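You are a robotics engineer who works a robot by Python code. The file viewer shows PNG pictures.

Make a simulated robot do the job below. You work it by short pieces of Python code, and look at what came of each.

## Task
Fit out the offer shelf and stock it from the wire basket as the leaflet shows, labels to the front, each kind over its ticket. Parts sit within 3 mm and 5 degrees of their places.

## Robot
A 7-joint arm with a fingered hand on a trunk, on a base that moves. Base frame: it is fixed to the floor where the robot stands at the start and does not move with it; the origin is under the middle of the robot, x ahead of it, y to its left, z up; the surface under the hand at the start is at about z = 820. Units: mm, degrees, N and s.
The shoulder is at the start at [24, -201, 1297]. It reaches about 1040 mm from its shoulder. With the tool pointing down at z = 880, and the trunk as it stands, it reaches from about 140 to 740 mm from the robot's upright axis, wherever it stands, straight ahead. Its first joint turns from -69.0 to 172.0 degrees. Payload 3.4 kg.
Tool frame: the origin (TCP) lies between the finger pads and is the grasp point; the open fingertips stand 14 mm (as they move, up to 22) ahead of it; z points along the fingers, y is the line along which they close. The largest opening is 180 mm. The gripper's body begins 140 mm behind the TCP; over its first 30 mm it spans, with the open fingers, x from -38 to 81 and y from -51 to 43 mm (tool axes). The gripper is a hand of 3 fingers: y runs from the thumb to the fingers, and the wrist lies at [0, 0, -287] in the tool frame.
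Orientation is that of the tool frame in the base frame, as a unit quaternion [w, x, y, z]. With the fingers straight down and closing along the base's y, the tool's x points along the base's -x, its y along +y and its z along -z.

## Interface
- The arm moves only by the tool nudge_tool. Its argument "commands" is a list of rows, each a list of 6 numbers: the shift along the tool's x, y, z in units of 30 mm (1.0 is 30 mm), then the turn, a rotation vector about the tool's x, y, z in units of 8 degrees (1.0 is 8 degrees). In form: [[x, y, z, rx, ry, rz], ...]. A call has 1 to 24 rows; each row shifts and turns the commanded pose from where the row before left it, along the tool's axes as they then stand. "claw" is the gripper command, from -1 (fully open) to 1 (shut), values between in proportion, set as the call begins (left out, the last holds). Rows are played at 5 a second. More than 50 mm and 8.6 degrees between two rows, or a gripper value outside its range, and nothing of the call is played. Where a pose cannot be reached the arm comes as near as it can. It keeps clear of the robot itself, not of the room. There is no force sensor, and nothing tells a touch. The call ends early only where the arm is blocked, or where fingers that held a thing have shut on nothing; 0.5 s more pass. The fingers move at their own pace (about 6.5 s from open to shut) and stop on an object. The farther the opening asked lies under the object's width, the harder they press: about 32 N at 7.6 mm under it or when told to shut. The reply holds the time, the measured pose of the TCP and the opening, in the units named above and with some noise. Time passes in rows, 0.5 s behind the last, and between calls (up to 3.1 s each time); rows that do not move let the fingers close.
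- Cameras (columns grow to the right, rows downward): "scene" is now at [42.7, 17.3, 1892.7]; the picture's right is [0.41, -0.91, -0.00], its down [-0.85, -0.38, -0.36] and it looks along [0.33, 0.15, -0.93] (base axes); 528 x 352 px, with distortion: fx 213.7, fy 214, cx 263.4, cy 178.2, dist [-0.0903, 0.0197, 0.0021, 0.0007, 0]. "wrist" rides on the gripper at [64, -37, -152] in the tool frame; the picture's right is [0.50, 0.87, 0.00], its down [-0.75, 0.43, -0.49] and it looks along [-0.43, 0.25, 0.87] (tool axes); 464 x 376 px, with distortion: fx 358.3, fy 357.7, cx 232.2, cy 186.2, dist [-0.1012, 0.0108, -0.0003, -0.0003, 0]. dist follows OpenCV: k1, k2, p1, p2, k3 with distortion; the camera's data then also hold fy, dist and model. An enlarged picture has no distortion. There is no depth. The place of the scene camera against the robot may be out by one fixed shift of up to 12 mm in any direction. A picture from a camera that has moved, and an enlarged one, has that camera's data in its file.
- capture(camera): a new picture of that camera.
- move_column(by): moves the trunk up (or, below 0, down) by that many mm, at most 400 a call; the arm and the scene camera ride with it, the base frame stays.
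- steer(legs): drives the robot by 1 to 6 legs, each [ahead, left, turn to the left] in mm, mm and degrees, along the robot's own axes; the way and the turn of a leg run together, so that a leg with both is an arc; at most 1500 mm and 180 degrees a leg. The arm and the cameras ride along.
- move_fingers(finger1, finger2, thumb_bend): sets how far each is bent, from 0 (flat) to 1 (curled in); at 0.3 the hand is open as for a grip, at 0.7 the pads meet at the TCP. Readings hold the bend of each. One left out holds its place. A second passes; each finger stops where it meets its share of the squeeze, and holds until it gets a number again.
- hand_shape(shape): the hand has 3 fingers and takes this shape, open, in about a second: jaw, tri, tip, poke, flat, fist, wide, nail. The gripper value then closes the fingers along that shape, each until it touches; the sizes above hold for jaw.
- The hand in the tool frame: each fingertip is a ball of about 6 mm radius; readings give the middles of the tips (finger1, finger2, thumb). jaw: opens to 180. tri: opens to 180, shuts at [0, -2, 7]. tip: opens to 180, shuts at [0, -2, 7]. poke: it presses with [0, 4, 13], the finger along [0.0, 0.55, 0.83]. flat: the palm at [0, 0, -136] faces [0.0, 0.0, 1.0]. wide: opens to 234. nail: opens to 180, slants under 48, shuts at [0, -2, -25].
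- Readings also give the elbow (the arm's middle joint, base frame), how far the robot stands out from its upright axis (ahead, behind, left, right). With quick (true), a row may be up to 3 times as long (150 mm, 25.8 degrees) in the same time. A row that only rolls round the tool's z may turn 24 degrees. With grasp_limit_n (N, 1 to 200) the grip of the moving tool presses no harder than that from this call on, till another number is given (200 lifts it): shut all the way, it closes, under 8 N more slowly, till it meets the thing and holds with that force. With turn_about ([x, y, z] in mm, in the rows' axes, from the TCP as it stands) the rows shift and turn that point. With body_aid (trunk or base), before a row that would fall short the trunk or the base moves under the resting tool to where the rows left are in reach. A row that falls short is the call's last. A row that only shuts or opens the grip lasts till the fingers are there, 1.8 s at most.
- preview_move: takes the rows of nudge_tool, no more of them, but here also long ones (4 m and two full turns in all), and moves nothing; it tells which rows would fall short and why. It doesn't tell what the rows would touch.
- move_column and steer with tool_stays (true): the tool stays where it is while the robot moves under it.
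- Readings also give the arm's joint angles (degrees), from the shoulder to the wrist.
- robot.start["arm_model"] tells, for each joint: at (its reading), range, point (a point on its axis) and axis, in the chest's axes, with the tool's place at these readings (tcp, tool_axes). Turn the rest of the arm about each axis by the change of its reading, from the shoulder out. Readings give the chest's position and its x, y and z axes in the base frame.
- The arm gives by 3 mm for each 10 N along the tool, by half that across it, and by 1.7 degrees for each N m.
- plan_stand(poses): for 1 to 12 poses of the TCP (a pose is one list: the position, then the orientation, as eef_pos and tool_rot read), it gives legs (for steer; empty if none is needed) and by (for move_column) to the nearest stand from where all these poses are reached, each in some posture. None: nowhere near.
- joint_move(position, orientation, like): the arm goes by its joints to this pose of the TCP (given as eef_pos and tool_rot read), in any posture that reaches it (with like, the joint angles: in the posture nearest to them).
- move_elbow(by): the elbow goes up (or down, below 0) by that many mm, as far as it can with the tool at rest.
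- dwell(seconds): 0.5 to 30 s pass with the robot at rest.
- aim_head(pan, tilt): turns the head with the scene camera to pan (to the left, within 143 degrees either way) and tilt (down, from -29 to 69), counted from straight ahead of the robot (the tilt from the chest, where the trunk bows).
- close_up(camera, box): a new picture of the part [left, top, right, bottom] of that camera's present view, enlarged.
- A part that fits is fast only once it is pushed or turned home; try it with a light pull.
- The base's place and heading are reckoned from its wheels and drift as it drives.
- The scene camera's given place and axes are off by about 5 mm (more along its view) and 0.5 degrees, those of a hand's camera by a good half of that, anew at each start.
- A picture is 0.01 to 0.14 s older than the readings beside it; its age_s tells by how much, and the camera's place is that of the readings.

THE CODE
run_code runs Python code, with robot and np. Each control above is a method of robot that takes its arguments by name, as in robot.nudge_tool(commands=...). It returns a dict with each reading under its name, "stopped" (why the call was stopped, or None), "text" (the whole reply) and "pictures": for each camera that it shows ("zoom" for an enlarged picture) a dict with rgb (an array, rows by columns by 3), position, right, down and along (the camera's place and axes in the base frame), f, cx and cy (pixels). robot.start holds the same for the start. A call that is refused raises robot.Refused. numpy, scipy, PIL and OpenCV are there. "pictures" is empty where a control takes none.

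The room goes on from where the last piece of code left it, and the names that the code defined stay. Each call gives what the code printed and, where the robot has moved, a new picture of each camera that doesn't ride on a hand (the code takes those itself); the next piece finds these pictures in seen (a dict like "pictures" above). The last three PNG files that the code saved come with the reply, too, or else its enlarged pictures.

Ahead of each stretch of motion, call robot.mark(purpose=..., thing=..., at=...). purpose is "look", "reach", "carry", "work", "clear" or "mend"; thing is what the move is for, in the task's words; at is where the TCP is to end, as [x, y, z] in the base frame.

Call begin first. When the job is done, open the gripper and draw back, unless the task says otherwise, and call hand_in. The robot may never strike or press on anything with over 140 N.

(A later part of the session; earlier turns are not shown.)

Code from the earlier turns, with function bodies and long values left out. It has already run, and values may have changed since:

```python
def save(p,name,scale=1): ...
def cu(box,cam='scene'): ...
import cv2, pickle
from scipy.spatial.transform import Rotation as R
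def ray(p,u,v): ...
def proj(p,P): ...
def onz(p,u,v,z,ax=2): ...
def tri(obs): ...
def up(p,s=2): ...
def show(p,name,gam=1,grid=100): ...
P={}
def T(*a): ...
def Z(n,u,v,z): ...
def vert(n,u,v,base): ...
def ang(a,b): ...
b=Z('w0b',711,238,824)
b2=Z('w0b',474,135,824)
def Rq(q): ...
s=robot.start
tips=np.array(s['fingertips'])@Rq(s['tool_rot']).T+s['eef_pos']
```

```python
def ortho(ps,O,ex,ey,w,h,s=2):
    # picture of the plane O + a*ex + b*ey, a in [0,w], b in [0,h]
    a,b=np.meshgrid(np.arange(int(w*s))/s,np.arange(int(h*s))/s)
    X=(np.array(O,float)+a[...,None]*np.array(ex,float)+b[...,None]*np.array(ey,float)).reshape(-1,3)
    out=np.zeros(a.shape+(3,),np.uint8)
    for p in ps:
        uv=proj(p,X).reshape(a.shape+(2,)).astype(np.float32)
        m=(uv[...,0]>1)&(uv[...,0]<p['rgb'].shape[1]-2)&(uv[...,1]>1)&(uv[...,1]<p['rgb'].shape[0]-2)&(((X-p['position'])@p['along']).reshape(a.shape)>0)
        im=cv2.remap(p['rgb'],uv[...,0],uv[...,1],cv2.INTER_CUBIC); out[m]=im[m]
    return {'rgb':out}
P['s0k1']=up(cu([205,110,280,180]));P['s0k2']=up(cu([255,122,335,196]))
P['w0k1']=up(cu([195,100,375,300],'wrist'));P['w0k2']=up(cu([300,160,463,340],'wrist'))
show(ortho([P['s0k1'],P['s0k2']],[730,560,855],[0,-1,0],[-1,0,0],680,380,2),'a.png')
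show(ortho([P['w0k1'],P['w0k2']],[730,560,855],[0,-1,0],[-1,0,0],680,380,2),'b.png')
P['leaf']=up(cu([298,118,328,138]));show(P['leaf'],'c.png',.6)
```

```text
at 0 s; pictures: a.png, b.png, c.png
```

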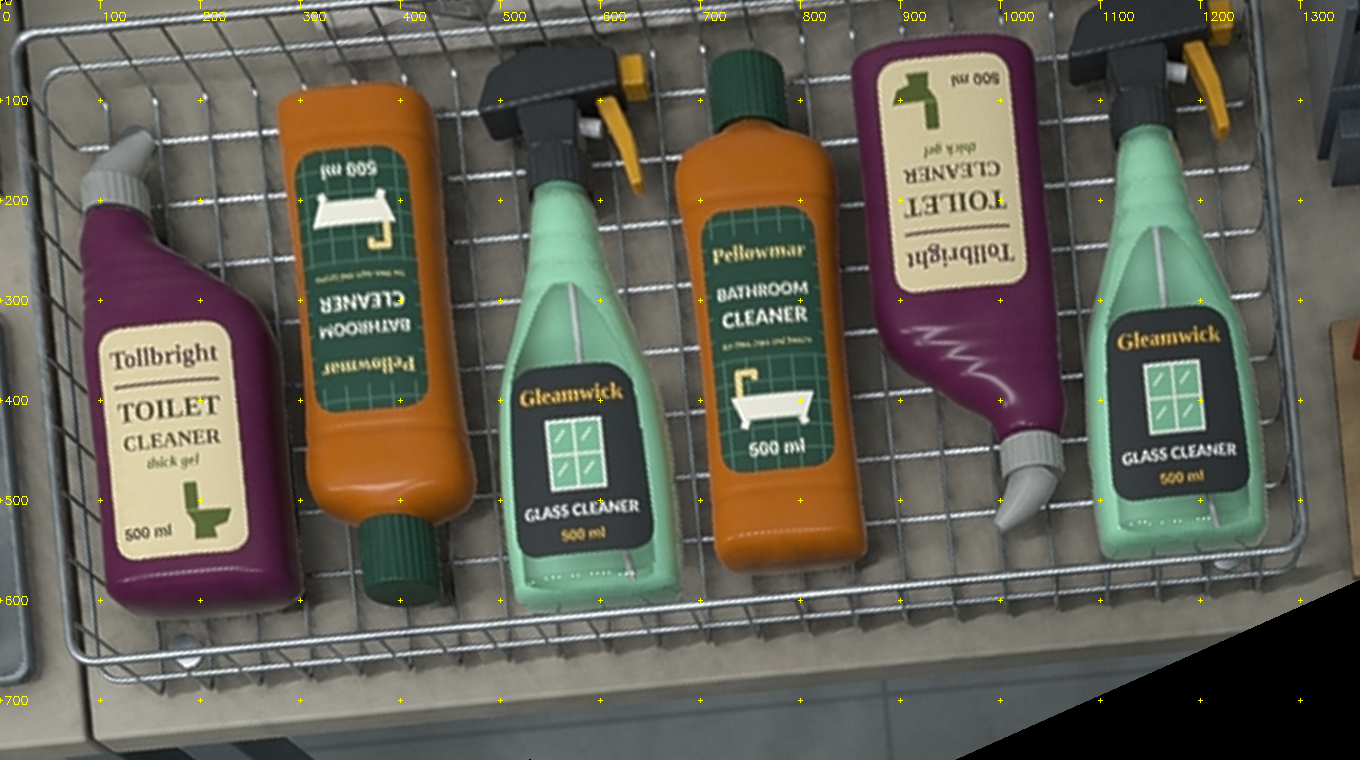

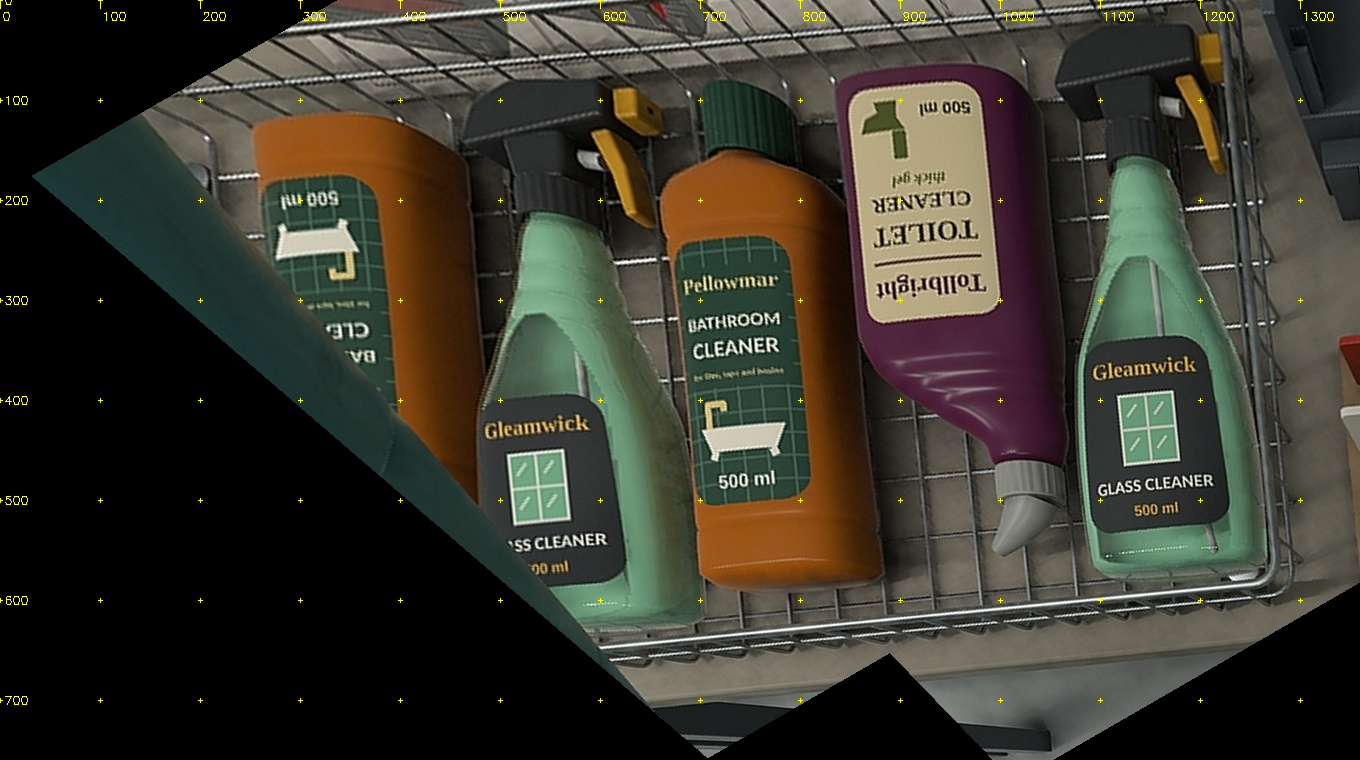

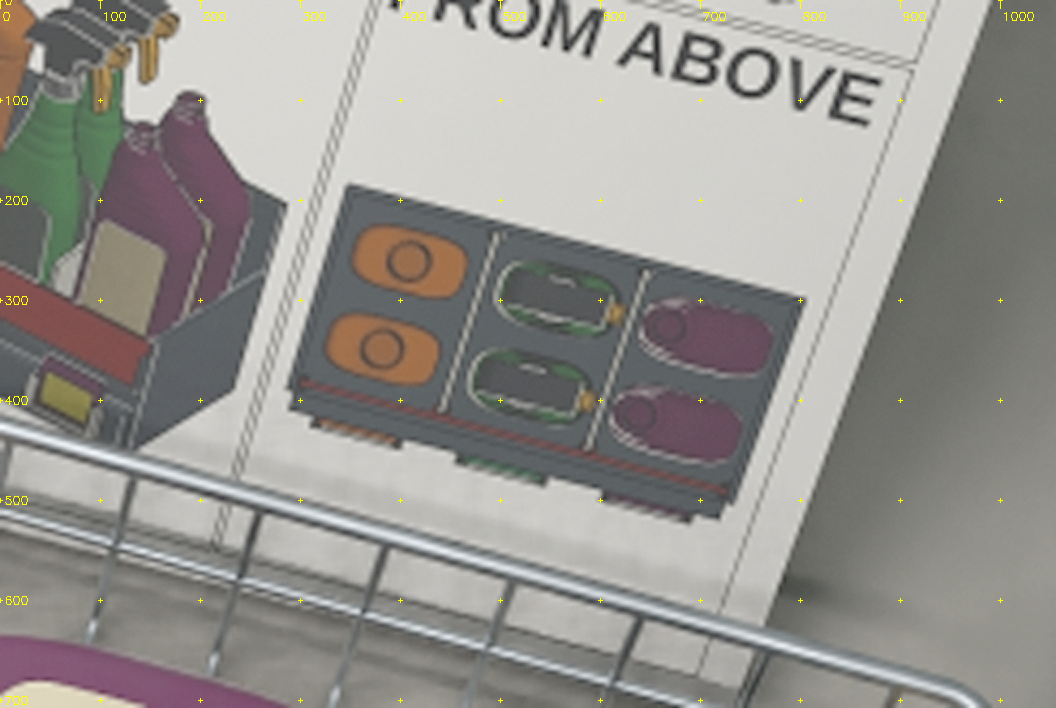

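```python
from scipy.optimize import least_squares
AM=robot.start['arm_model'];AT=np.array(AM['at']);RG=np.array(AM['range']);PT=np.array(AM['point']);AX=np.array(AM['axis']);AX/=np.linalg.norm(AX,axis=1)[:,None]
def fk(q):
    Rm=np.eye(3);t=np.zeros(3);pts=[]
    for i in range(7):
        pts.append(Rm@PT[i]+t)
        Ri=cv2.Rodrigues(AX[i]*np.radians(q[i]-AT[i]))[0]
        t=Rm@(PT[i]-Ri@PT[i])+t;Rm=Rm@Ri
    return Rm@AM['tcp']+t,Rm@np.array(AM['tool_axes']).T,np.array(pts)
def ik(p,Rt,cp,cR,q0,wmid=.02):
    p=cR.T@(np.array(p)-cp);Rt=cR.T@Rt;mid=RG.mean(1);hw=(RG[:,1]-RG[:,0])/2
    def f(q):
        a,b,_=fk(q);return np.r_[a-p,300*R.from_matrix(b@Rt.T).as_rotvec(),.01*(q-q0),1.5*((q-mid)/hw)**4]
    s=least_squares(f,np.clip(q0,RG[:,0]+.1,RG[:,1]-.1),bounds=(RG[:,0],RG[:,1]))
    return s.x,np.linalg.norm(s.fun[:6]),cR@fk(s.x)[2][3]+cp
def Rz(a): return R.from_euler('z',a,degrees=True).as_matrix()
def Ry(a): return R.from_euler('y',a,degrees=True).as_matrix()
def Rx(a): return R.from_euler('x',a,degrees=True).as_matrix()
D0=np.diag([-1.,1,-1])
def down(yaw): return Rz(yaw)@D0
th=5.55
H=Rz(th)@Ry(-90)@down(180)
print(H)
keys=dict(rail=([568,-270,865],down(th+90)),railp=([682,-258,920],down(th+90)),d1=([514,-190,890],down(th+90)),d1p=([745,-200,1010],down(th)),d2=([530,-350,890],down(th+90)),d2p=([755,-303,1010],down(th)),d2p2=([755,-303,940],down(th+180)),
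 g6=([560,-20,855],down(th+180)),p5=([590,90,855],down(th)),o2=([550,380,855],down(th)),p1=([520,470,855],down(th+180)),
 plR=([795,-350,985],H),plRu=([795,-350,1080],H),plL=([700,-150,1000],H),tk=([490,-390,870],down(th+90)),tkp=([660,-365,870],down(th+90)),tk2=([490,-390,870],down(th-90)),tkp2=([660,-365,870],down(th-90)))
for bx,by,hd in [(60,230,5.5),(100,200,0),(100,200,5.5)]:
    cp=np.array([bx+6,by-3,1296.]);cR=Rz(hd)@np.array(s['chest axes']).T;q=AT.copy();print(bx,by,hd)
    for n,(p,Rt) in keys.items():
        q,e,el=ik(p,Rt,cp,cR,q);print('  ',n,q.round(0),round(e,1),el.round(0))
```

```text
[[ 0.   0.1  1. ]
 [-0.  -1.   0.1]
 [ 1.  -0.  -0. ]]
60 230 5.5
   rail [-51. 117.   5.  80. -57.  48.  -9.] 0.0 [ 292. -292. 1379.]
   railp [-62. 132.   8.  60. -35.  55. -20.] 0.0 [ 373. -226. 1387.]
   d1 [-37. 118.  -2.  99. -69.  46.   9.] 0.0 [ 269. -293. 1416.]
   d1p [-62. 139.  17.  50. -36.  68.  74.] 0.0 [ 402. -184. 1403.]
   d2 [-36. 105.  -2.  76. -65.  57. -17.] 0.0 [ 223. -327. 1359.]
   d2p [-66. 147. -21.  40.   8.  68.  49.] 8.2 [ 423. -157. 1393.]
   d2p2 [-56. 147. -28.  87.  58.  23. 172.] 124.0 [ 400. -161. 1446.]
   g6 [-59. 136.  22. 120.  88. -40. 154.] 0.0 [ 386. -199. 1413.]
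   p5 [-66. 147.  33. 115.  92. -43. -19.] 4.7 [ 435. -130. 1403.]
   o2 [-66. 147.  47. 129.  79. -39.   5.] 171.9 [ 436. -125. 1408.]
   p1 [-66. 147.  52. 128.  93. -36. 172.] 237.9 [ 436. -123. 1411.]
   plR [  3.  61. -17.  76.  50.  20. 103.] 0.0 [ 171. -291. 1100.]
   plRu [ -5.  64.  -1.  88.  55.   7. 100.] 0.0 [ 151. -310. 1128.]
   plL [-15.  24.  12. 115.  25. -12.  92.] 0.0 [  55. -134.  952.]
   tk [  -3.   54.   21.   95.   55. -106.  172.] 0.0 [ 147. -283. 1080.]
   tkp [  51.   26.   28.   49.   -7. -104.  141.] 0.0 [ 399. -121. 1103.]
   tk2 [-16.  69.  17.  96.  70. -91.  -0.] 0.0 [ 127. -327. 1161.]
   tkp2 [ 46.  58. -35.  63.  64. -92.  -7.] 0.0 [ 307. -263. 1158.]
100 200 0
   rail [-53. 122.   9.  87. -61.  45.  -2.] 0.0 [ 308. -324. 1392.]
   railp [-61. 134.  15.  69. -44.  54. -12.] 0.0 [ 379. -269. 1399.]
   d1 [-44. 122.   6. 105. -74.  45.  18.] 0.0 [ 290. -324. 1420.]
   d1p [-61. 141.  26.  59. -45.  67.  82.] 0.0 [ 407. -232. 1414.]
   d2 [-40. 109.   4.  85. -68.  55. -10.] 0.0 [ 231. -361. 1373.]
   d2p [-66. 141.  16.  43. -32.  71.  65.] 0.0 [ 414. -235. 1389.]
   d2p2 [ -66.  147.   -4.   52.  -10.   56. -123.] 10.5 [ 431. -210. 1393.]
   g6 [-65. 142.  28. 103. -75.  42. -48.] 0.0 [ 419. -224. 1399.]
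   p5 [ -66.  147.   36.  120. -116.   39. -172.] 112.3 [ 440. -192. 1404.]
   o2 [ -66.  147.   51.  125. -105.   36. -172.] 240.8 [ 440. -187. 1410.]
   p1 [-66. 147.  51. 118. -78.  33. -23.] 289.9 [ 440. -187. 1410.]
   plR [  15.   20.   37.   70.  -90.   45. -172.] 19.5 [ 234. -145.  957.]
   plRu [  15.   26.   33.   76.  -90.   43. -162.] 0.0 [ 231. -182.  974.]
   plL [ -12.   14.   19.  104.  -90.   21. -162.] 0.0 [  74. -100.  927.]
   tk [-28.  95.   1.  83. -81.  63. -13.] 0.0 [ 168. -382. 1312.]
   tkp [-66. 136.  -4.  61. -16.  47. -37.] 0.1 [ 389. -267. 1375.]
   tk2 [-44. 135. -34.  94.  -3.  26. 123.] 0.0 [ 323. -285. 1461.]
   tkp2 [-66. 137.  -6.  61. -13.  47. 142.] 0.0 [ 393. -262. 1378.]
100 200 5.5
   rail [-43. 112.   3.  90. -69.  49.   1.] 0.0 [ 299. -339. 1378.]
   railp [-55. 127.  10.  73. -47.  53. -10.] 0.0 [ 383. -278. 1404.]
   d1 [-32. 114.  -4. 108. -79.  48.  20.] 0.0 [ 285. -336. 1409.]
   d1p [-55. 135.  18.  65. -45.  65.  83.] 0.0 [ 413. -238. 1428.]
   d2 [-17. 107. -21.  87. -68.  53. -11.] 0.0 [ 237. -360. 1382.]
   d2p [-59. 135.   8.  50. -31.  67.  66.] 0.0 [ 418. -241. 1409.]
   d2p2 [ -66.  136.    6.   50.  -26.   61. -117.] 0.1 [ 434. -235. 1376.]
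   g6 [-61. 137.  22. 106. -77.  41. -46.] 0.0 [ 434. -223. 1407.]
   p5 [ -66.  147.   34.  118. -113.   40. -172.] 92.1 [ 475. -160. 1403.]
   o2 [ -66.  147.   50.  122. -102.   37. -172.] 211.0 [ 476. -154. 1410.]
   p1 [-66. 147.  50. 116. -77.  34. -20.] 261.7 [ 476. -154. 1410.]
   plR [   0.   73.  -22.   70. -130.  -29.  -63.] 0.0 [ 206. -357. 1174.]
   plRu [  -2.   88.  -26.   79. -109.  -30.  -70.] 0.0 [ 206. -376. 1269.]
   plL [  -8.   79.  -38.  107.  -77.  -48. -122.] 0.0 [ 189. -368. 1202.]
   tk [  20.  102.  -52.  108.   92.  -56. -170.] 0.0 [ 179. -376. 1354.]
   tkp [  81.   74.  -99.   82.   90.  -72. -172.] 2.5 [ 308. -344. 1268.]
   tk2 [ 68.  99. -92. 108.  85. -66.  10.] 0.0 [ 153. -382. 1306.]
   tkp2 [ 71.  74. -85.  81.  87. -75.   7.] 0.0 [ 305. -343. 1252.]
at 0 s; pictures: none, as the robot has not moved
```

```python
TA=np.array(AM['tool_axes']).T;TC=np.array(AM['tcp'])
def fkj(q):
    Rm=np.eye(3);t=np.zeros(3);pts=np.zeros((7,3));axs=np.zeros((7,3))
    for i in range(7):
        pts[i]=Rm@PT[i]+t;axs[i]=Rm@AX[i]
        Ri=cv2.Rodrigues(AX[i]*np.radians(q[i]-AT[i]))[0]
        t=Rm@(PT[i]-Ri@PT[i])+t;Rm=Rm@Ri
    p=Rm@TC+t
    return p,Rm@TA,pts,np.r_[np.cross(axs,p-pts).T,300*axs.T]*np.pi/180
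MID=RG.mean(1);HW=(RG[:,1]-RG[:,0])/2
def ik2(p,Rt,q,cp=np.array([6,-3,1296.]),cR=np.eye(3),it=40,null=3):
    p=cR.T@(np.array(p,float)-cp);Rt=cR.T@Rt;q=np.array(q,float)
    for k in range(it):
        a,b,pts,J=fkj(q);e=np.r_[p-a,300*cv2.Rodrigues(Rt@b.T)[0].ravel()]
        Ji=J.T@np.linalg.inv(J@J.T+.05*np.eye(6));dq=Ji@e
        if k<it-6:dq+=(np.eye(7)-Ji@J)@(-null*((q-MID)/HW)**5)
        dq*=min(1,25/(np.abs(dq).max()+1e-9));q=np.clip(q+dq,RG[:,0],RG[:,1])
    return q,np.linalg.norm(e),cR@pts[3]+cp
rng=np.random.default_rng(0)
def sols(p,Rt,n=25,**k):
    out=[]
    for i in range(n):
        q,e,el=ik2(p,Rt,rng.uniform(RG[:,0],RG[:,1]),null=10,**k)
        if e<1: out.append((np.minimum(q-RG[:,0],RG[:,1]-q).min(),q,el))
    return sorted(out,key=lambda x:-x[0])
for y in [-600,-400,-200,0,150,300]:
    print('down',y)
    for m,q,el in sols([470,y,855],down(180),40)[:5]: print('   ',round(m),q.round(0),el.round(0))
for y in [-600,-400,-200]:
    print('H',y)
    for m,q,el in sols([700,y,1000],Rz(-th)@H,40)[:5]: print('   ',round(m),q.round(0),el.round(0))
```

```text
down -600
    46 [  77.   77. -100.   66.  -83.   69. -102.] [ 138. -566. 1268.]
    46 [  79.   79. -101.   90.   88.  -69.  102.] [ 127. -570. 1273.]
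    46 [ 77.  79. -98.  90.  88. -69. 102.] [ 126. -570. 1271.]
    45 [  73.   77.  -95.   66.  -85.   70. -102.] [ 136. -566. 1263.]
    44 [  79.   77. -103.   66.  -82.   68. -102.] [ 139. -566. 1270.]
down -400
    45 [  79.   71. -100.   92.  -94.   70.  -69.] [ 172. -553. 1265.]
    45 [  81.   71. -102.   92.  -93.   69.  -69.] [ 173. -553. 1268.]
    45 [  79.   71. -100.   92.  -94.   70.  -69.] [ 172. -553. 1265.]
    44 [ 76.  72. -96.  92. -95.  71. -69.] [ 170. -554. 1260.]
    43 [ 75.  72. -94.  92. -95.  72. -69.] [ 169. -554. 1257.]
down -200
    40 [  78.   52.  -98.  100. -100.   75.  -40.] [ 278. -484. 1242.]
    40 [  78.   52.  -97.  100. -100.   75.  -40.] [ 277. -484. 1240.]
    37 [  73.   53.  -91.  101. -103.   78.  -41.] [ 271. -485. 1223.]
    37 [  72.   53.  -90.  101. -103.   78.  -41.] [ 270. -485. 1221.]
    29 [  60.   52.  -73.  101. -109.   86.  -43.] [ 254. -483. 1174.]
down 0
    42 [  84.   24. -105.   92.  -96.   73.  -21.] [ 384. -329. 1251.]
    42 [  83.   24. -104.   92.  -97.   73.  -21.] [ 383. -329. 1249.]
    41 [  83.   24. -104.   92.  -97.   74.  -21.] [ 383. -330. 1247.]
    39 [  80.   25. -100.   92. -100.   76.  -21.] [ 379. -334. 1231.]
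    38 [  79.   25.  -98.   92. -100.   77.  -21.] [ 377. -335. 1225.]
down 150
    27 [  72.    4.  -88.   75. -108.   86.  -19.] [ 390. -196. 1178.]
    27 [  73.    4.  -90.   75. -106.   84.  -18.] [ 393. -196. 1187.]
    27 [  74.    4.  -91.   75. -105.   84.  -18.] [ 394. -196. 1189.]
    27 [  76.    4.  -94.   75. -102.   81.  -18.] [ 398. -194. 1203.]
    27 [  77.    4.  -96.   75. -101.   80.  -17.] [ 399. -193. 1209.]
down 300
    3 [  69.  -20.  -82.   45. -114.   86.  -25.] [ 352.  -36. 1178.]
    3 [  72.  -20.  -88.   44. -108.   84.  -25.] [ 356.  -35. 1190.]
    2 [  75.  -21.  -94.   44. -101.   81.  -24.] [ 360.  -34. 1204.]
    2 [  75.  -21.  -94.   44. -101.   81.  -24.] [ 360.  -34. 1205.]
    2 [ 77. -21. -99.  44. -95.  78. -24.] [ 362.  -32. 1217.]
H -600
    58 [ 34.  75. -65.  86.  99.  31.  72.] [ 106. -563. 1201.]
    58 [ 15.  71. -38.  86.  94.  23.  70.] [  86. -556. 1165.]
    55 [  7.  32.  23.  86.  84. -27.  36.] [  94. -416.  986.]
    53 [  2.  50.   7.  85. 111.  -9.  28.] [  64. -495. 1053.]
    52 [ 58.  76. -95.  86. 104.  38.  74.] [ 128. -564. 1230.]
H -400
    53 [  53.   69.  -94.   89.  -68.  -45. -118.] [ 154. -548. 1197.]
    53 [  47.   69.  -87.   89.  -69.  -43. -119.] [ 147. -548. 1187.]
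    52 [  47.   69.  -86.   89.  -69.  -43. -120.] [ 146. -547. 1186.]
    52 [  43.   69.  -81.   89.  -70.  -42. -120.] [ 141. -547. 1179.]
    51 [  54.   69.  -96.   89.  -67.  -46. -118.] [ 156. -548. 1200.]
H -200
    30 [  61.   51. -107.  100.  -47.  -67. -142.] [ 252. -478. 1159.]
    29 [  60.   51. -106.  100.  -47.  -66. -143.] [ 250. -478. 1157.]
    28 [  1.   5. -11. 100. -43. -16. 138.] [  65. -228.  915.]
    24 [  1.   1.  -9. 102. -33. -16. 123.] [  64. -199.  913.]
    21 [   1.   -2.   10.  101. -142.   16. -129.] [  64. -191.  914.]
at 0 s; pictures: none, as the robot has not moved
```

```python
Q0=np.array([78,65,-100,90,-94,70,0.])
keys['p1u']=([520,470,1000],down(th+180))
keys['plLu']=([770,-150,1090],H)
for bx,by,hd,cz in [(100,230,0,1296),(100,230,5.5,1296),(120,200,5.5,1296)]:
    cp=np.array([bx+6,by-3,cz]);cR=Rz(hd)@np.array(s['chest axes']).T;print(bx,by,hd)
    for n,(p,Rt) in keys.items():
        q0=Q0.copy()
        if n[:2]=='pl':q0=np.array([53,69,-94,89,-68,-45,-118.])
        else:
            yw=np.degrees(np.arctan2(-Rt[1,0],-Rt[0,0]))%360; q0[6]=130-yw
        q,e,el=ik2(p,Rt,q0,cp,cR,null=10);print('  ',n,q.round(0),round(e,1),el.round(0))
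r=robot.preview_move(commands=[[0,0,0,0,0,0]]);print(r)
```

```text
100 230 0
   rail [ 70.  77. -86.  82. -92.  73.  -0.] 0.0 [ 233. -337. 1257.]
   railp [ 82.  62. -90.  62. -90.  81.  -6.] 0.0 [ 331. -292. 1263.]
   d1 [ 71.  82. -86. 102. -96.  76.  15.] 0.0 [ 206. -345. 1269.]
   d1p [ 93.  51. -95.  53. -87.  89.  86.] 0.0 [ 391. -247. 1304.]
   d2 [ 69.  85. -84.  79. -89.  74. -11.] 0.0 [ 187. -349. 1274.]
   d2p [ 92.  48. -93.  31. -88.  89.  68.] 0.0 [ 405. -233. 1299.]
   d2p2 [  84.   47.  -90.   29.  -88.   84. -113.] 0.0 [ 408. -227. 1264.]
   g6 [  75.   59.  -92.  102. -102.   76.  -52.] 0.0 [ 337. -284. 1234.]
   p5 [  76.   44.  -93.   96. -102.   79.  138.] 0.0 [ 414. -211. 1219.]
   o2 [  76.    5.  -94.   79. -103.   82.  160.] 0.0 [ 496.   31. 1198.]
   p1 [ 79.  -9. -99.  69. -99.  79. -16.] 0.0 [ 489.  122. 1214.]
   plR [  55.   73.  -90.   61. -115.  -40.  -63.] 0.0 [ 239. -328. 1213.]
   plRu [  63.   82.  -87.   73. -121.  -29.  -59.] 0.0 [ 200. -345. 1258.]
   plL [  37.   80.  -83.  102.  -78.  -48. -115.] 0.0 [ 185. -342. 1219.]
   tk [ 64.  89. -84.  78. -86.  69. -18.] 0.0 [ 158. -353. 1282.]
   tkp [ 75.  63. -88.  46. -87.  76. -23.] 0.0 [ 320. -296. 1240.]
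   tk2 [  63.   89.  -84.   78.  -86.   69. -172.] 134.5 [ 158. -353. 1282.]
   tkp2 [  73.   63.  -84.   46.  -89.   77. -172.] 159.4 [ 318. -296. 1236.]
   p1u [ 96.  -8. -98.  74. -82.  83. -15.] 0.0 [ 499.  116. 1326.]
   plLu [  51.   80.  -82.  103.  -67.  -35. -122.] 0.0 [ 202. -342. 1235.]
100 230 5.5
   rail [ 66.  85. -85.  85. -91.  70.   0.] 0.0 [ 239. -339. 1271.]
   railp [ 80.  70. -88.  66. -90.  80.  -4.] 0.0 [ 332. -301. 1266.]
   d1 [ 67.  90. -84. 105. -95.  73.  16.] 0.0 [ 212. -346. 1285.]
   d1p [ 93.  60. -93.  58. -88.  89.  89.] 0.0 [ 393. -259. 1302.]
   d2 [ 65.  93. -84.  82. -86.  71. -12.] 0.0 [ 193. -349. 1293.]
   d2p [ 92.  58. -92.  39. -89.  90.  71.] 0.0 [ 402. -252. 1299.]
   d2p2 [  84.   57.  -90.   37.  -88.   83. -110.] 0.0 [ 405. -247. 1267.]
   g6 [  72.   67.  -90.  105. -102.   75.  -50.] 0.0 [ 346. -289. 1238.]
   p5 [  74.   51.  -91.  100. -103.   79.  140.] 0.0 [ 425. -217. 1220.]
   o2 [  76.   11.  -93.   83. -104.   83.  163.] 0.0 [ 514.   29. 1195.]
   p1 [ 80.  -3. -99.  72. -98.  78. -13.] 0.0 [ 510.  121. 1218.]
   plR [  46.   80.  -85.   63. -110.  -43.  -65.] 0.0 [ 251. -330. 1227.]
   plRu [  51.   89.  -80.   75. -114.  -33.  -62.] 0.0 [ 212. -345. 1276.]
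   plL [  32.   86.  -83.  104.  -76.  -54. -113.] 0.0 [ 214. -342. 1245.]
   tk [ 60.  97. -86.  80. -81.  64. -19.] 0.0 [ 168. -351. 1306.]
   tkp [ 71.  71. -86.  51. -86.  75. -21.] 0.0 [ 320. -305. 1248.]
   tk2 [  69.   97.  -94.   80.  -83.   66. -172.] 137.3 [ 165. -352. 1300.]
   tkp2 [  68.   71.  -80.   51.  -88.   76. -172.] 151.9 [ 318. -305. 1242.]
   p1u [ 96.  -2. -99.  77. -83.  83. -11.] 0.0 [ 518.  115. 1328.]
   plLu [  45.   87.  -81.  105.  -67.  -40. -119.] 0.0 [ 219. -343. 1263.]
120 200 5.5
   rail [ 65.  87. -85.  93. -92.  70.   6.] 0.0 [ 249. -372. 1275.]
   railp [ 79.  72. -88.  74. -91.  80.   2.] 0.0 [ 339. -338. 1267.]
   d1 [ 67.  90. -84. 111. -97.  73.  22.] 0.0 [ 229. -376. 1286.]
   d1p [ 93.  62. -93.  67. -88.  89.  95.] 0.0 [ 402. -298. 1302.]
   d2 [ 64.  95. -84.  90. -87.  69.  -6.] 0.0 [ 197. -381. 1301.]
   d2p [ 92.  63. -92.  51. -89.  89.  79.] 0.0 [ 398. -302. 1300.]
   d2p2 [  84.   62.  -90.   50.  -89.   83. -102.] 0.0 [ 401. -298. 1270.]
   g6 [  73.   65.  -91.  109. -104.   76.  -44.] 0.0 [ 376. -312. 1235.]
   p5 [  74.   48.  -90.  103. -104.   80.  146.] 0.0 [ 455. -233. 1213.]
   o2 [  75.    7.  -92.   81. -105.   84.  166.] 0.0 [ 532.   26. 1189.]
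   p1 [ 79.  -8. -99.  70. -98.  79. -11.] 0.0 [ 521.  120. 1215.]
   plR [  42.   82.  -83.   71. -103.  -44.  -74.] 0.0 [ 255. -366. 1236.]
   plRu [  47.   92.  -79.   82. -104.  -34.  -73.] 0.0 [ 218. -378. 1286.]
   plL [  30.   85.  -83.  109.  -74.  -58. -119.] 0.0 [ 234. -371. 1240.]
   tk [ 59. 100. -86.  88. -83.  63. -13.] 0.0 [ 171. -382. 1316.]
   tkp [ 70.  75. -86.  62. -87.  74. -14.] 0.0 [ 317. -347. 1254.]
   tk2 [  67.  100.  -93.   88.  -85.   64. -172.] 109.8 [ 167. -382. 1309.]
   tkp2 [  67.   75.  -81.   62.  -89.   75. -172.] 115.8 [ 316. -347. 1250.]
   p1u [ 96.  -7. -98.  75. -83.  83.  -9.] 0.0 [ 530.  115. 1327.]
   plLu [  44.   87.  -81.  111.  -63.  -44. -126.] 0.0 [ 238. -373. 1261.]
{'stopped': None, 'text': 'every row is in reach\nfingertips at the last pose, as now bent (base frame): [[323.0, -128.0, 1159.0], [489.0, -128.0, 1159.0], [406.0, -272.0, 1159.0]]', 'every row is in reach': '', 'fingertips at the last pose, as now bent (base frame)': [[323.0, -128.0, 1159.0], [489.0, -128.0, 1159.0], [406.0, -272.0, 1159.0]], 'pictures': {}}
at 0 s; pictures: scene
```

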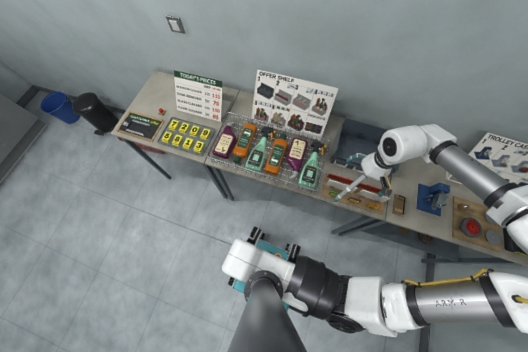

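```python
robot.mark(purpose='reach',thing='front rail (red strip)',at=[532,63,1165])
r=robot.steer(legs=[[119.5,194.5,5.5]]);print(r['text']);last=r
def cap(cam='wrist'):
    global last
    r=robot.capture(camera=cam); return r['pictures'][cam]
r2=robot.capture(camera='wrist');print(r2['text'],r2.keys())
P['w1']=r2['pictures']['wrist'];show(up(P['w1']),'a.png')
```

```text
time_s: 2.4
eef_pos: [531.0, 64.4, 1165.0]
tool_rot: [-0.001, -0.047, 0.999, 0.0]
width: 179.9
shape: jaw
bend: [0.3, 0.3, 0.3]
fingertips: [[83.3, 47.7, 7.2], [-83.4, 48.1, 6.8], [-0.4, -96.4, 6.8]]
joint angles: [-21.0, 145.3, 24.7, 115.5, -45.0, 64.5, 128.1]
elbow: [317.9, -187.3, 1587.6]
trunk travel left (down, up): [-403.0, 139.0]
robot x, y, heading: [106.6, 202.0, 5.6]
stands out: [506.0, 291.0, 264.0, 499.0]
chest position: [116.2, 198.6, 1296.0]
chest axes: [[0.9956, 0.0923, -0.0162], [-0.0923, 0.9957, 0.0038], [0.0165, -0.0023, 0.9999]]
head pan, tilt: [24.0, 68.8]
taken dict_keys(['stopped', 'text', 'taken', 'pictures'])
at 2 s; pictures: scene, a.png
```

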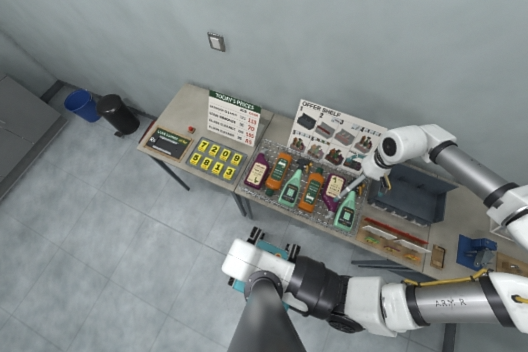

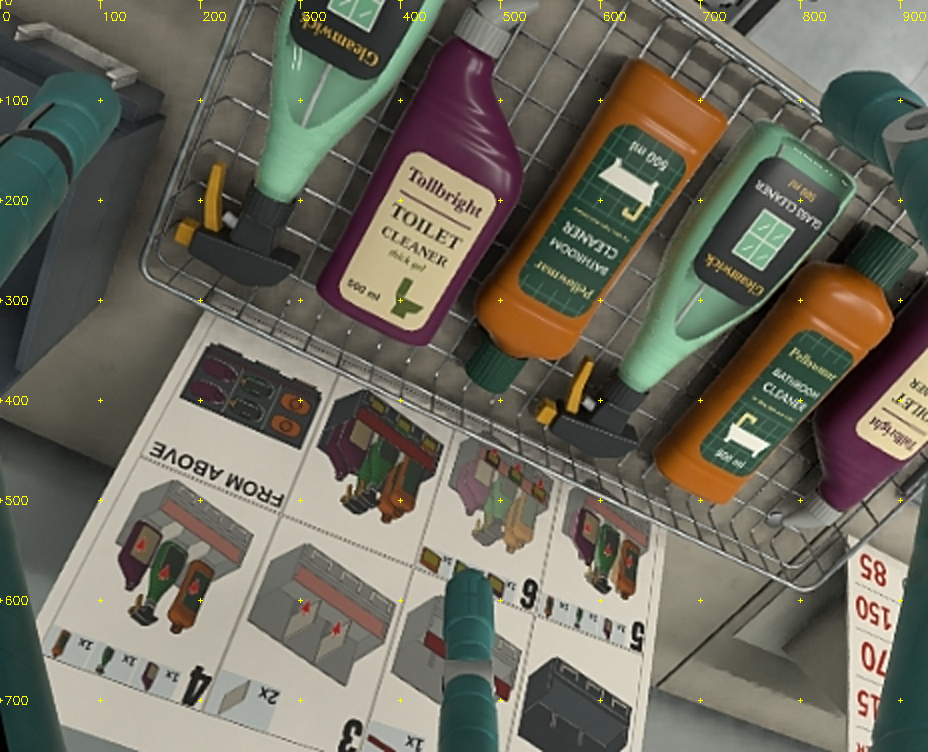

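```python
P['w1leaf']=up(cu([84,163,166,230],'wrist'));show(P['w1leaf'],'a.png',.6)
P['w1a']=up(cu([60,0,280,190],'wrist'));P['w1b']=up(cu([220,15,440,235],'wrist'));P['w1c']=up(cu([300,100,463,300],'wrist'))
P['w1d']=up(cu([0,0,110,200],'wrist'));P['w1e']=up(cu([150,190,290,300],'wrist'))
P['s1a']=up(cu([362,158,462,230]));show(P['s1a'],'b.png',.6)
P['s1b']=up(cu([350,212,436,272]));show(P['s1b'],'c.png',.8)
P['s1k1']=up(cu([232,132,312,214]));P['s1k2']=up(cu([290,158,370,238]))
P['s1c']=up(cu([364,180,418,218]));P['s1d']=up(cu([400,190,454,228]));P['s1e']=up(cu([385,160,460,205]));P['s1f']=up(cu([354,213,408,251]));P['s1g']=up(cu([382,230,436,270]))
```

```text
at 2 s; pictures: a.png, b.png, c.png
```

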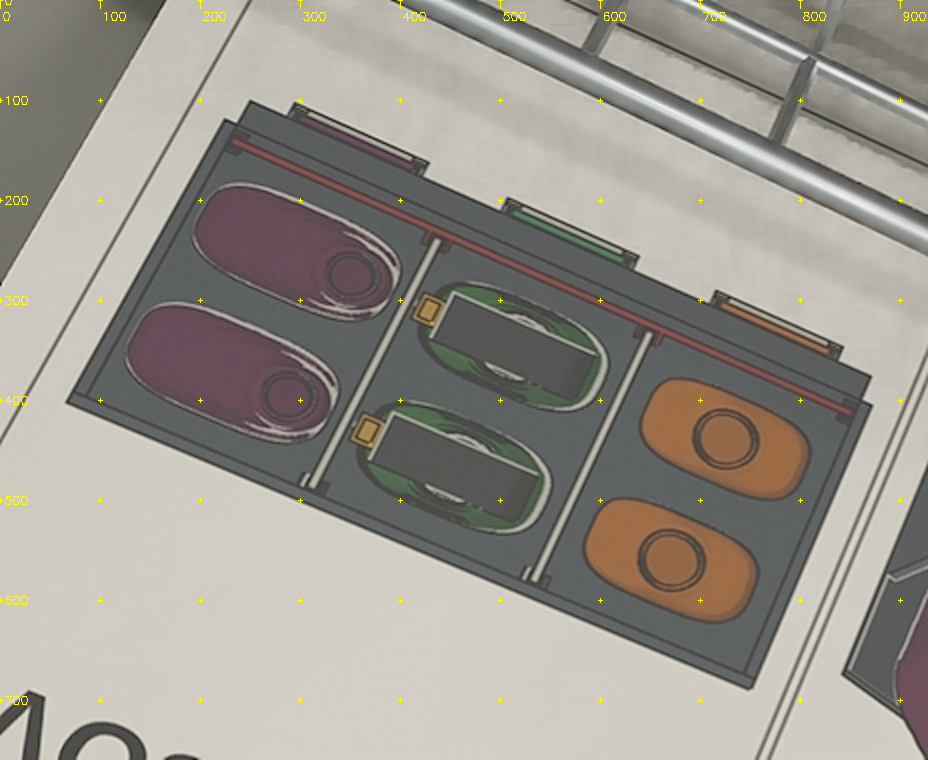

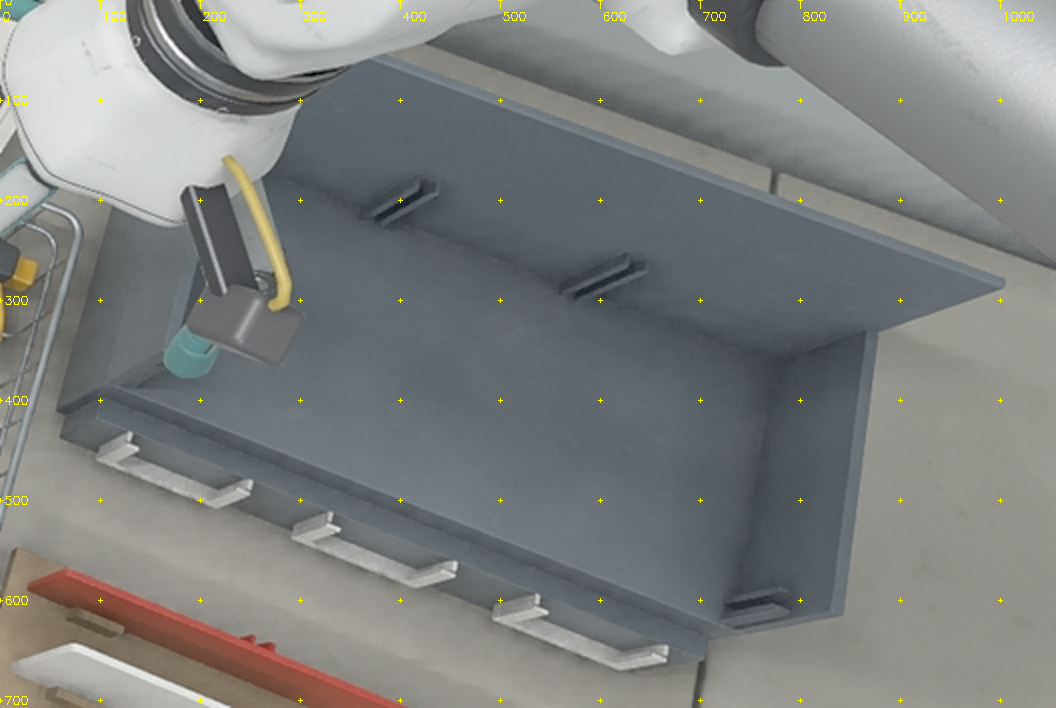

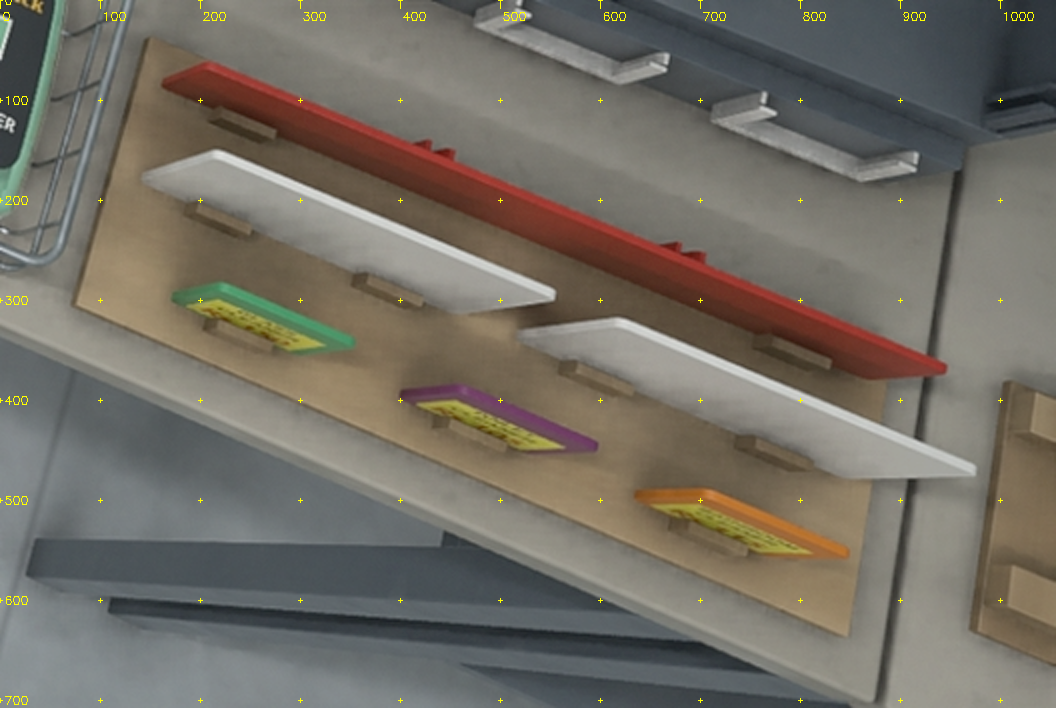

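```python
p=P['w1leaf'];cs=[(752,689),(66,402),(225,120),(873,405)]  # BL,BR,FR,FL
ds=[ray(p,*c)[1] for c in cs]
A=np.array([ds[0],-ds[1],ds[2],-ds[3]]).T;l=np.linalg.svd(A)[2][-1];l/=l[0]/480
X=[p['position']+a*b for a,b in zip(l,ds)]
ex=X[1]-X[0];ey=X[3]-X[0];print(np.linalg.norm(ex),np.linalg.norm(ey),np.linalg.norm(ey)/np.linalg.norm(ex),np.degrees(np.arccos(ex@ey/np.linalg.norm(ex)/np.linalg.norm(ey))),ex,ey)
W=324.;Dp=W*np.linalg.norm(ey)/np.linalg.norm(ex);print(Dp)
o=ortho([p],X[0]-ex/W*10-ey/Dp*10,ex/W,ey/Dp,345,210,4);show(o,'a.png',.6)
print(ang(Z('s1a',59,412,820),Z('s1a',62,438,820)),ang(Z('s1a',99,403,862),Z('s1a',708,637,862)),ang(Z('s1a',108,385,877),Z('s1a',733,635,877)),ang(Z('s1a',843,614,937),Z('s1a',878,335,937)))
print(Z('w0e',779,484,937.8),Z('w0c',761,664,937.8),ang(Z('w0e',779,484,937.8),Z('w0c',761,664,937.8)))
print(ang(Z('w0d',123,150,826),Z('w0c',512,212,826)))
```

```text
83.40968505337835 40.993765068493 0.4914748813912782 90.35858946273099 [  9.85 -82.83  -0.28] [-20.03  -2.   -35.71]
159.23786157077416
(np.float64(25.51), np.float64(15.1)) (np.float64(96.06), np.float64(317.6)) (np.float64(95.04), np.float64(322.4)) (np.float64(-174.84), np.float64(154.2))
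[807.97 -81.41 937.8 ] [655.18 -96.46 937.8 ] (np.float64(5.62), np.float64(153.5))
(np.float64(-84.62), np.float64(212.7))
at 2 s; pictures: a.png
```

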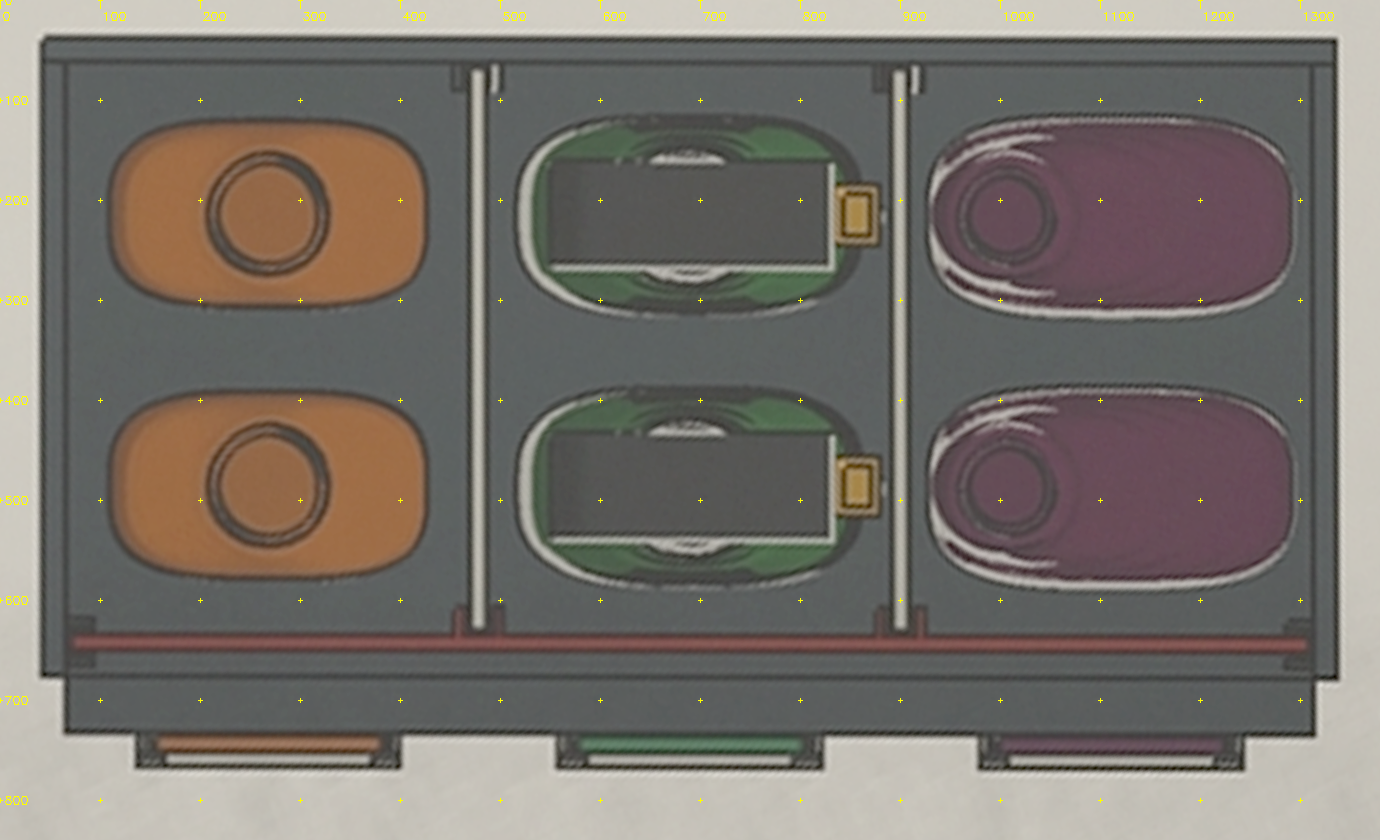

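```python
for n in ['w1','w1a','w1b','w1c']:print(P[n]['position'],P[n]['along']*100)
for n in ['s1a','s1b']:print(P[n]['position'],P[n]['along']*100)
U=Rz(th)[:,0];V=Rz(th)[:,1];ZZ=np.array([0,0,1.])
def quat(Rm): x,y,z,w=R.from_matrix(Rm).as_quat(); return [float(w),float(x),float(y),float(z)]
def chest(): return dict(cp=np.array(last['chest position']),cR=np.array(last['chest axes']).T)
railc=np.array([549.95,-112.5,871])+2*U-155*V;print(railc)
tg=railc+[0,0,170]
q1,e,el=ik2(tg,down(th+90),[75,80,-88,90,-90,75,5],null=3,**chest());print(q1,e,el)
q0=np.array(last['joint angles']);c=chest()
for t in np.linspace(0,1,9):
    a,b,pts,_=fkj(q0+(q1-q0)*t);print(c['cR']@a+c['cp'],c['cR']@b[:,2],c['cR']@pts[3]+c['cp'])
```

```text
[ 471.7   21.1 1316. ] [ 40.03  28.52 -87.08]
[ 471.7   21.1 1316. ] [ 40.03  28.52 -87.08]
[ 471.7   21.1 1316. ] [ 40.03  28.52 -87.08]
[ 471.7   21.1 1316. ] [ 40.03  28.52 -87.08]
[ 150.4  225.2 1892.7] [ 31.35  18.09 -93.22]
[ 150.4  225.2 1892.7] [ 31.35  18.09 -93.22]
[ 566.93 -266.58  871.  ]
[ 84.42  88.65 -78.79  95.27 -89.69  94.82   6.36] 3.8657704262548816e-13 [ 227.62 -373.16 1298.18]
[ 527.06   68.65 1165.29] [-0. -0. -1.] [ 317.42 -188.14 1586.36]
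[ 556.73  -39.67 1203.63] [ 0.11 -0.04 -0.99] [ 249.09 -238.13 1579.7 ]
[ 556.22 -137.69 1221.24] [ 0.17 -0.05 -0.98] [ 190.12 -282.48 1550.83]
[ 540.95 -214.63 1211.95] [ 0.19 -0.04 -0.98] [ 147.42 -319.53 1505.01]
[ 525.59 -264.51 1179.91] [ 0.18  0.   -0.98] [ 125.5  -348.05 1449.75]
[ 519.56 -287.31 1135.81] [ 0.15  0.05 -0.99] [ 125.78 -367.42 1393.71]
[ 525.83 -288.63 1091.87] [ 0.1   0.08 -0.99] [ 146.42 -377.61 1345.41]
[ 542.77 -278.05 1058.08] [ 0.05  0.07 -1.  ] [ 182.67 -379.18 1311.97]
[ 566.95 -266.57 1040.99] [-0.  0. -1.] [ 227.62 -373.16 1298.18]
at 2 s; pictures: none, as the robot has not moved
```

```python
robot.mark(purpose='reach',thing='front rail (red strip)',at=[float(x) for x in railc-[0,0,10]])
last=robot.joint_move(position=tg.tolist(),orientation=quat(down(th+90)),like=[80,85,-88,95,-90,82,6]);print(last['text'])
P['w2']=cap();show(up(P['w2']),'a.png',.8)
```

```text
time_s: 7.6
eef_pos: [565.9, -267.2, 1040.7]
tool_rot: [-0.001, 0.741, -0.672, -0.001]
width: 179.9
shape: jaw
bend: [0.3, 0.3, 0.3]
fingertips: [[83.3, 47.7, 7.2], [-83.4, 48.1, 6.8], [-0.4, -96.4, 6.8]]
joint angles: [72.6, 88.7, -66.2, 96.7, -89.9, 95.6, 7.8]
elbow: [228.6, -373.8, 1298.5]
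trunk travel left (down, up): [-403.0, 139.0]
robot x, y, heading: [109.6, 205.0, 5.5]
stands out: [516.0, 292.0, 264.0, 658.0]
chest position: [116.4, 195.4, 1297.0]
chest axes: [[0.9956, 0.0923, -0.0156], [-0.0922, 0.9957, 0.0064], [0.0162, -0.0049, 0.9999]]
head pan, tilt: [24.0, 68.8]
at 8 s; pictures: scene, a.png
```

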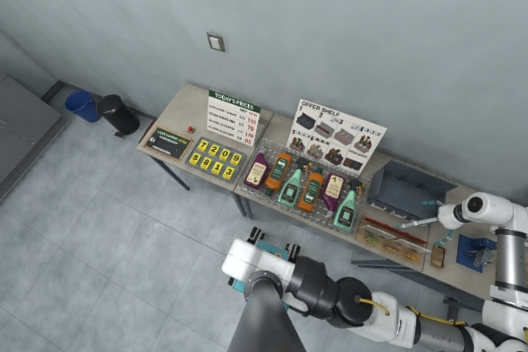

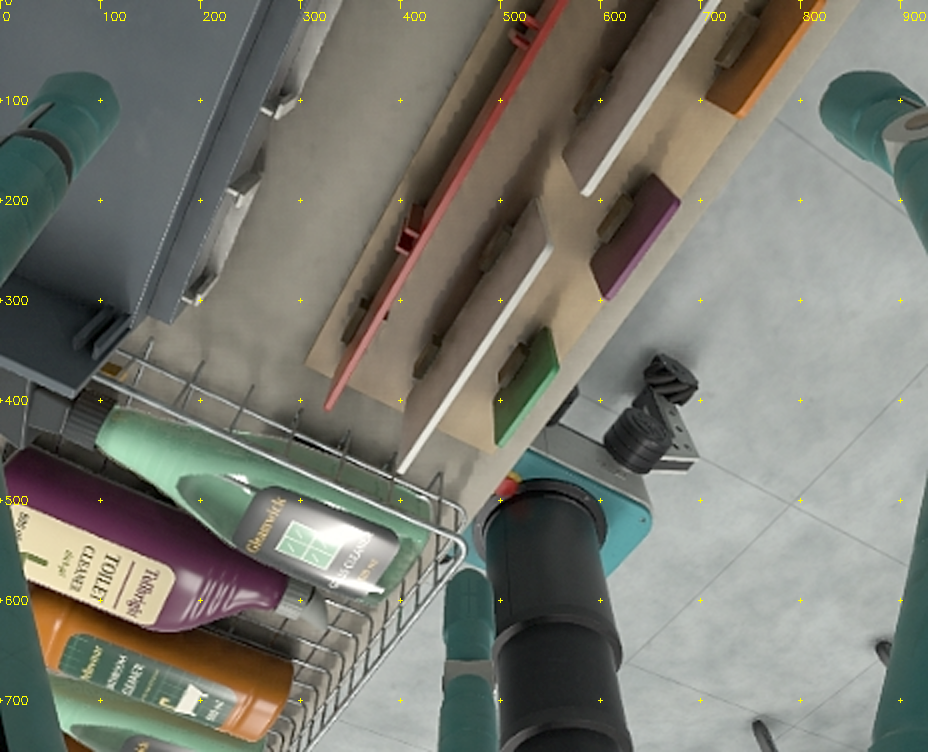

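```python
ST={'0':robot.start,'2':last}
ST['1']={'eef_pos':[531.0,64.4,1165.0],'tool_rot':[-0.001,-0.047,0.999,0.0]}
P['w2a']=up(cu([15,115,125,205],'wrist'));P['w2b']=up(cu([145,85,325,245],'wrist'));P['w2c']=up(cu([235,0,425,155],'wrist'));P['w2d']=up(cu([60,0,220,170],'wrist'))
P['w2e']=up(cu([170,85,240,142],'wrist'));P['w2f']=up(cu([230,0,300,57],'wrist'));P['w2k']=up(cu([0,185,240,375],'wrist'))
show(P['w2a'],'a.png',.55);show(P['w2b'],'b.png',.8);show(P['w2c'],'c.png',.8)
P['s2a']=up(cu([360,156,414,212]));P['s2b']=up(cu([350,212,436,272]));P['s2c']=up(cu([362,155,462,230]));P['s2d']=up(cu([385,168,439,204]))
P['s2k1']=up(cu([232,132,312,214]));P['s2k2']=up(cu([290,158,370,238]))
```

```text
at 8 s; pictures: a.png, b.png, c.png
```

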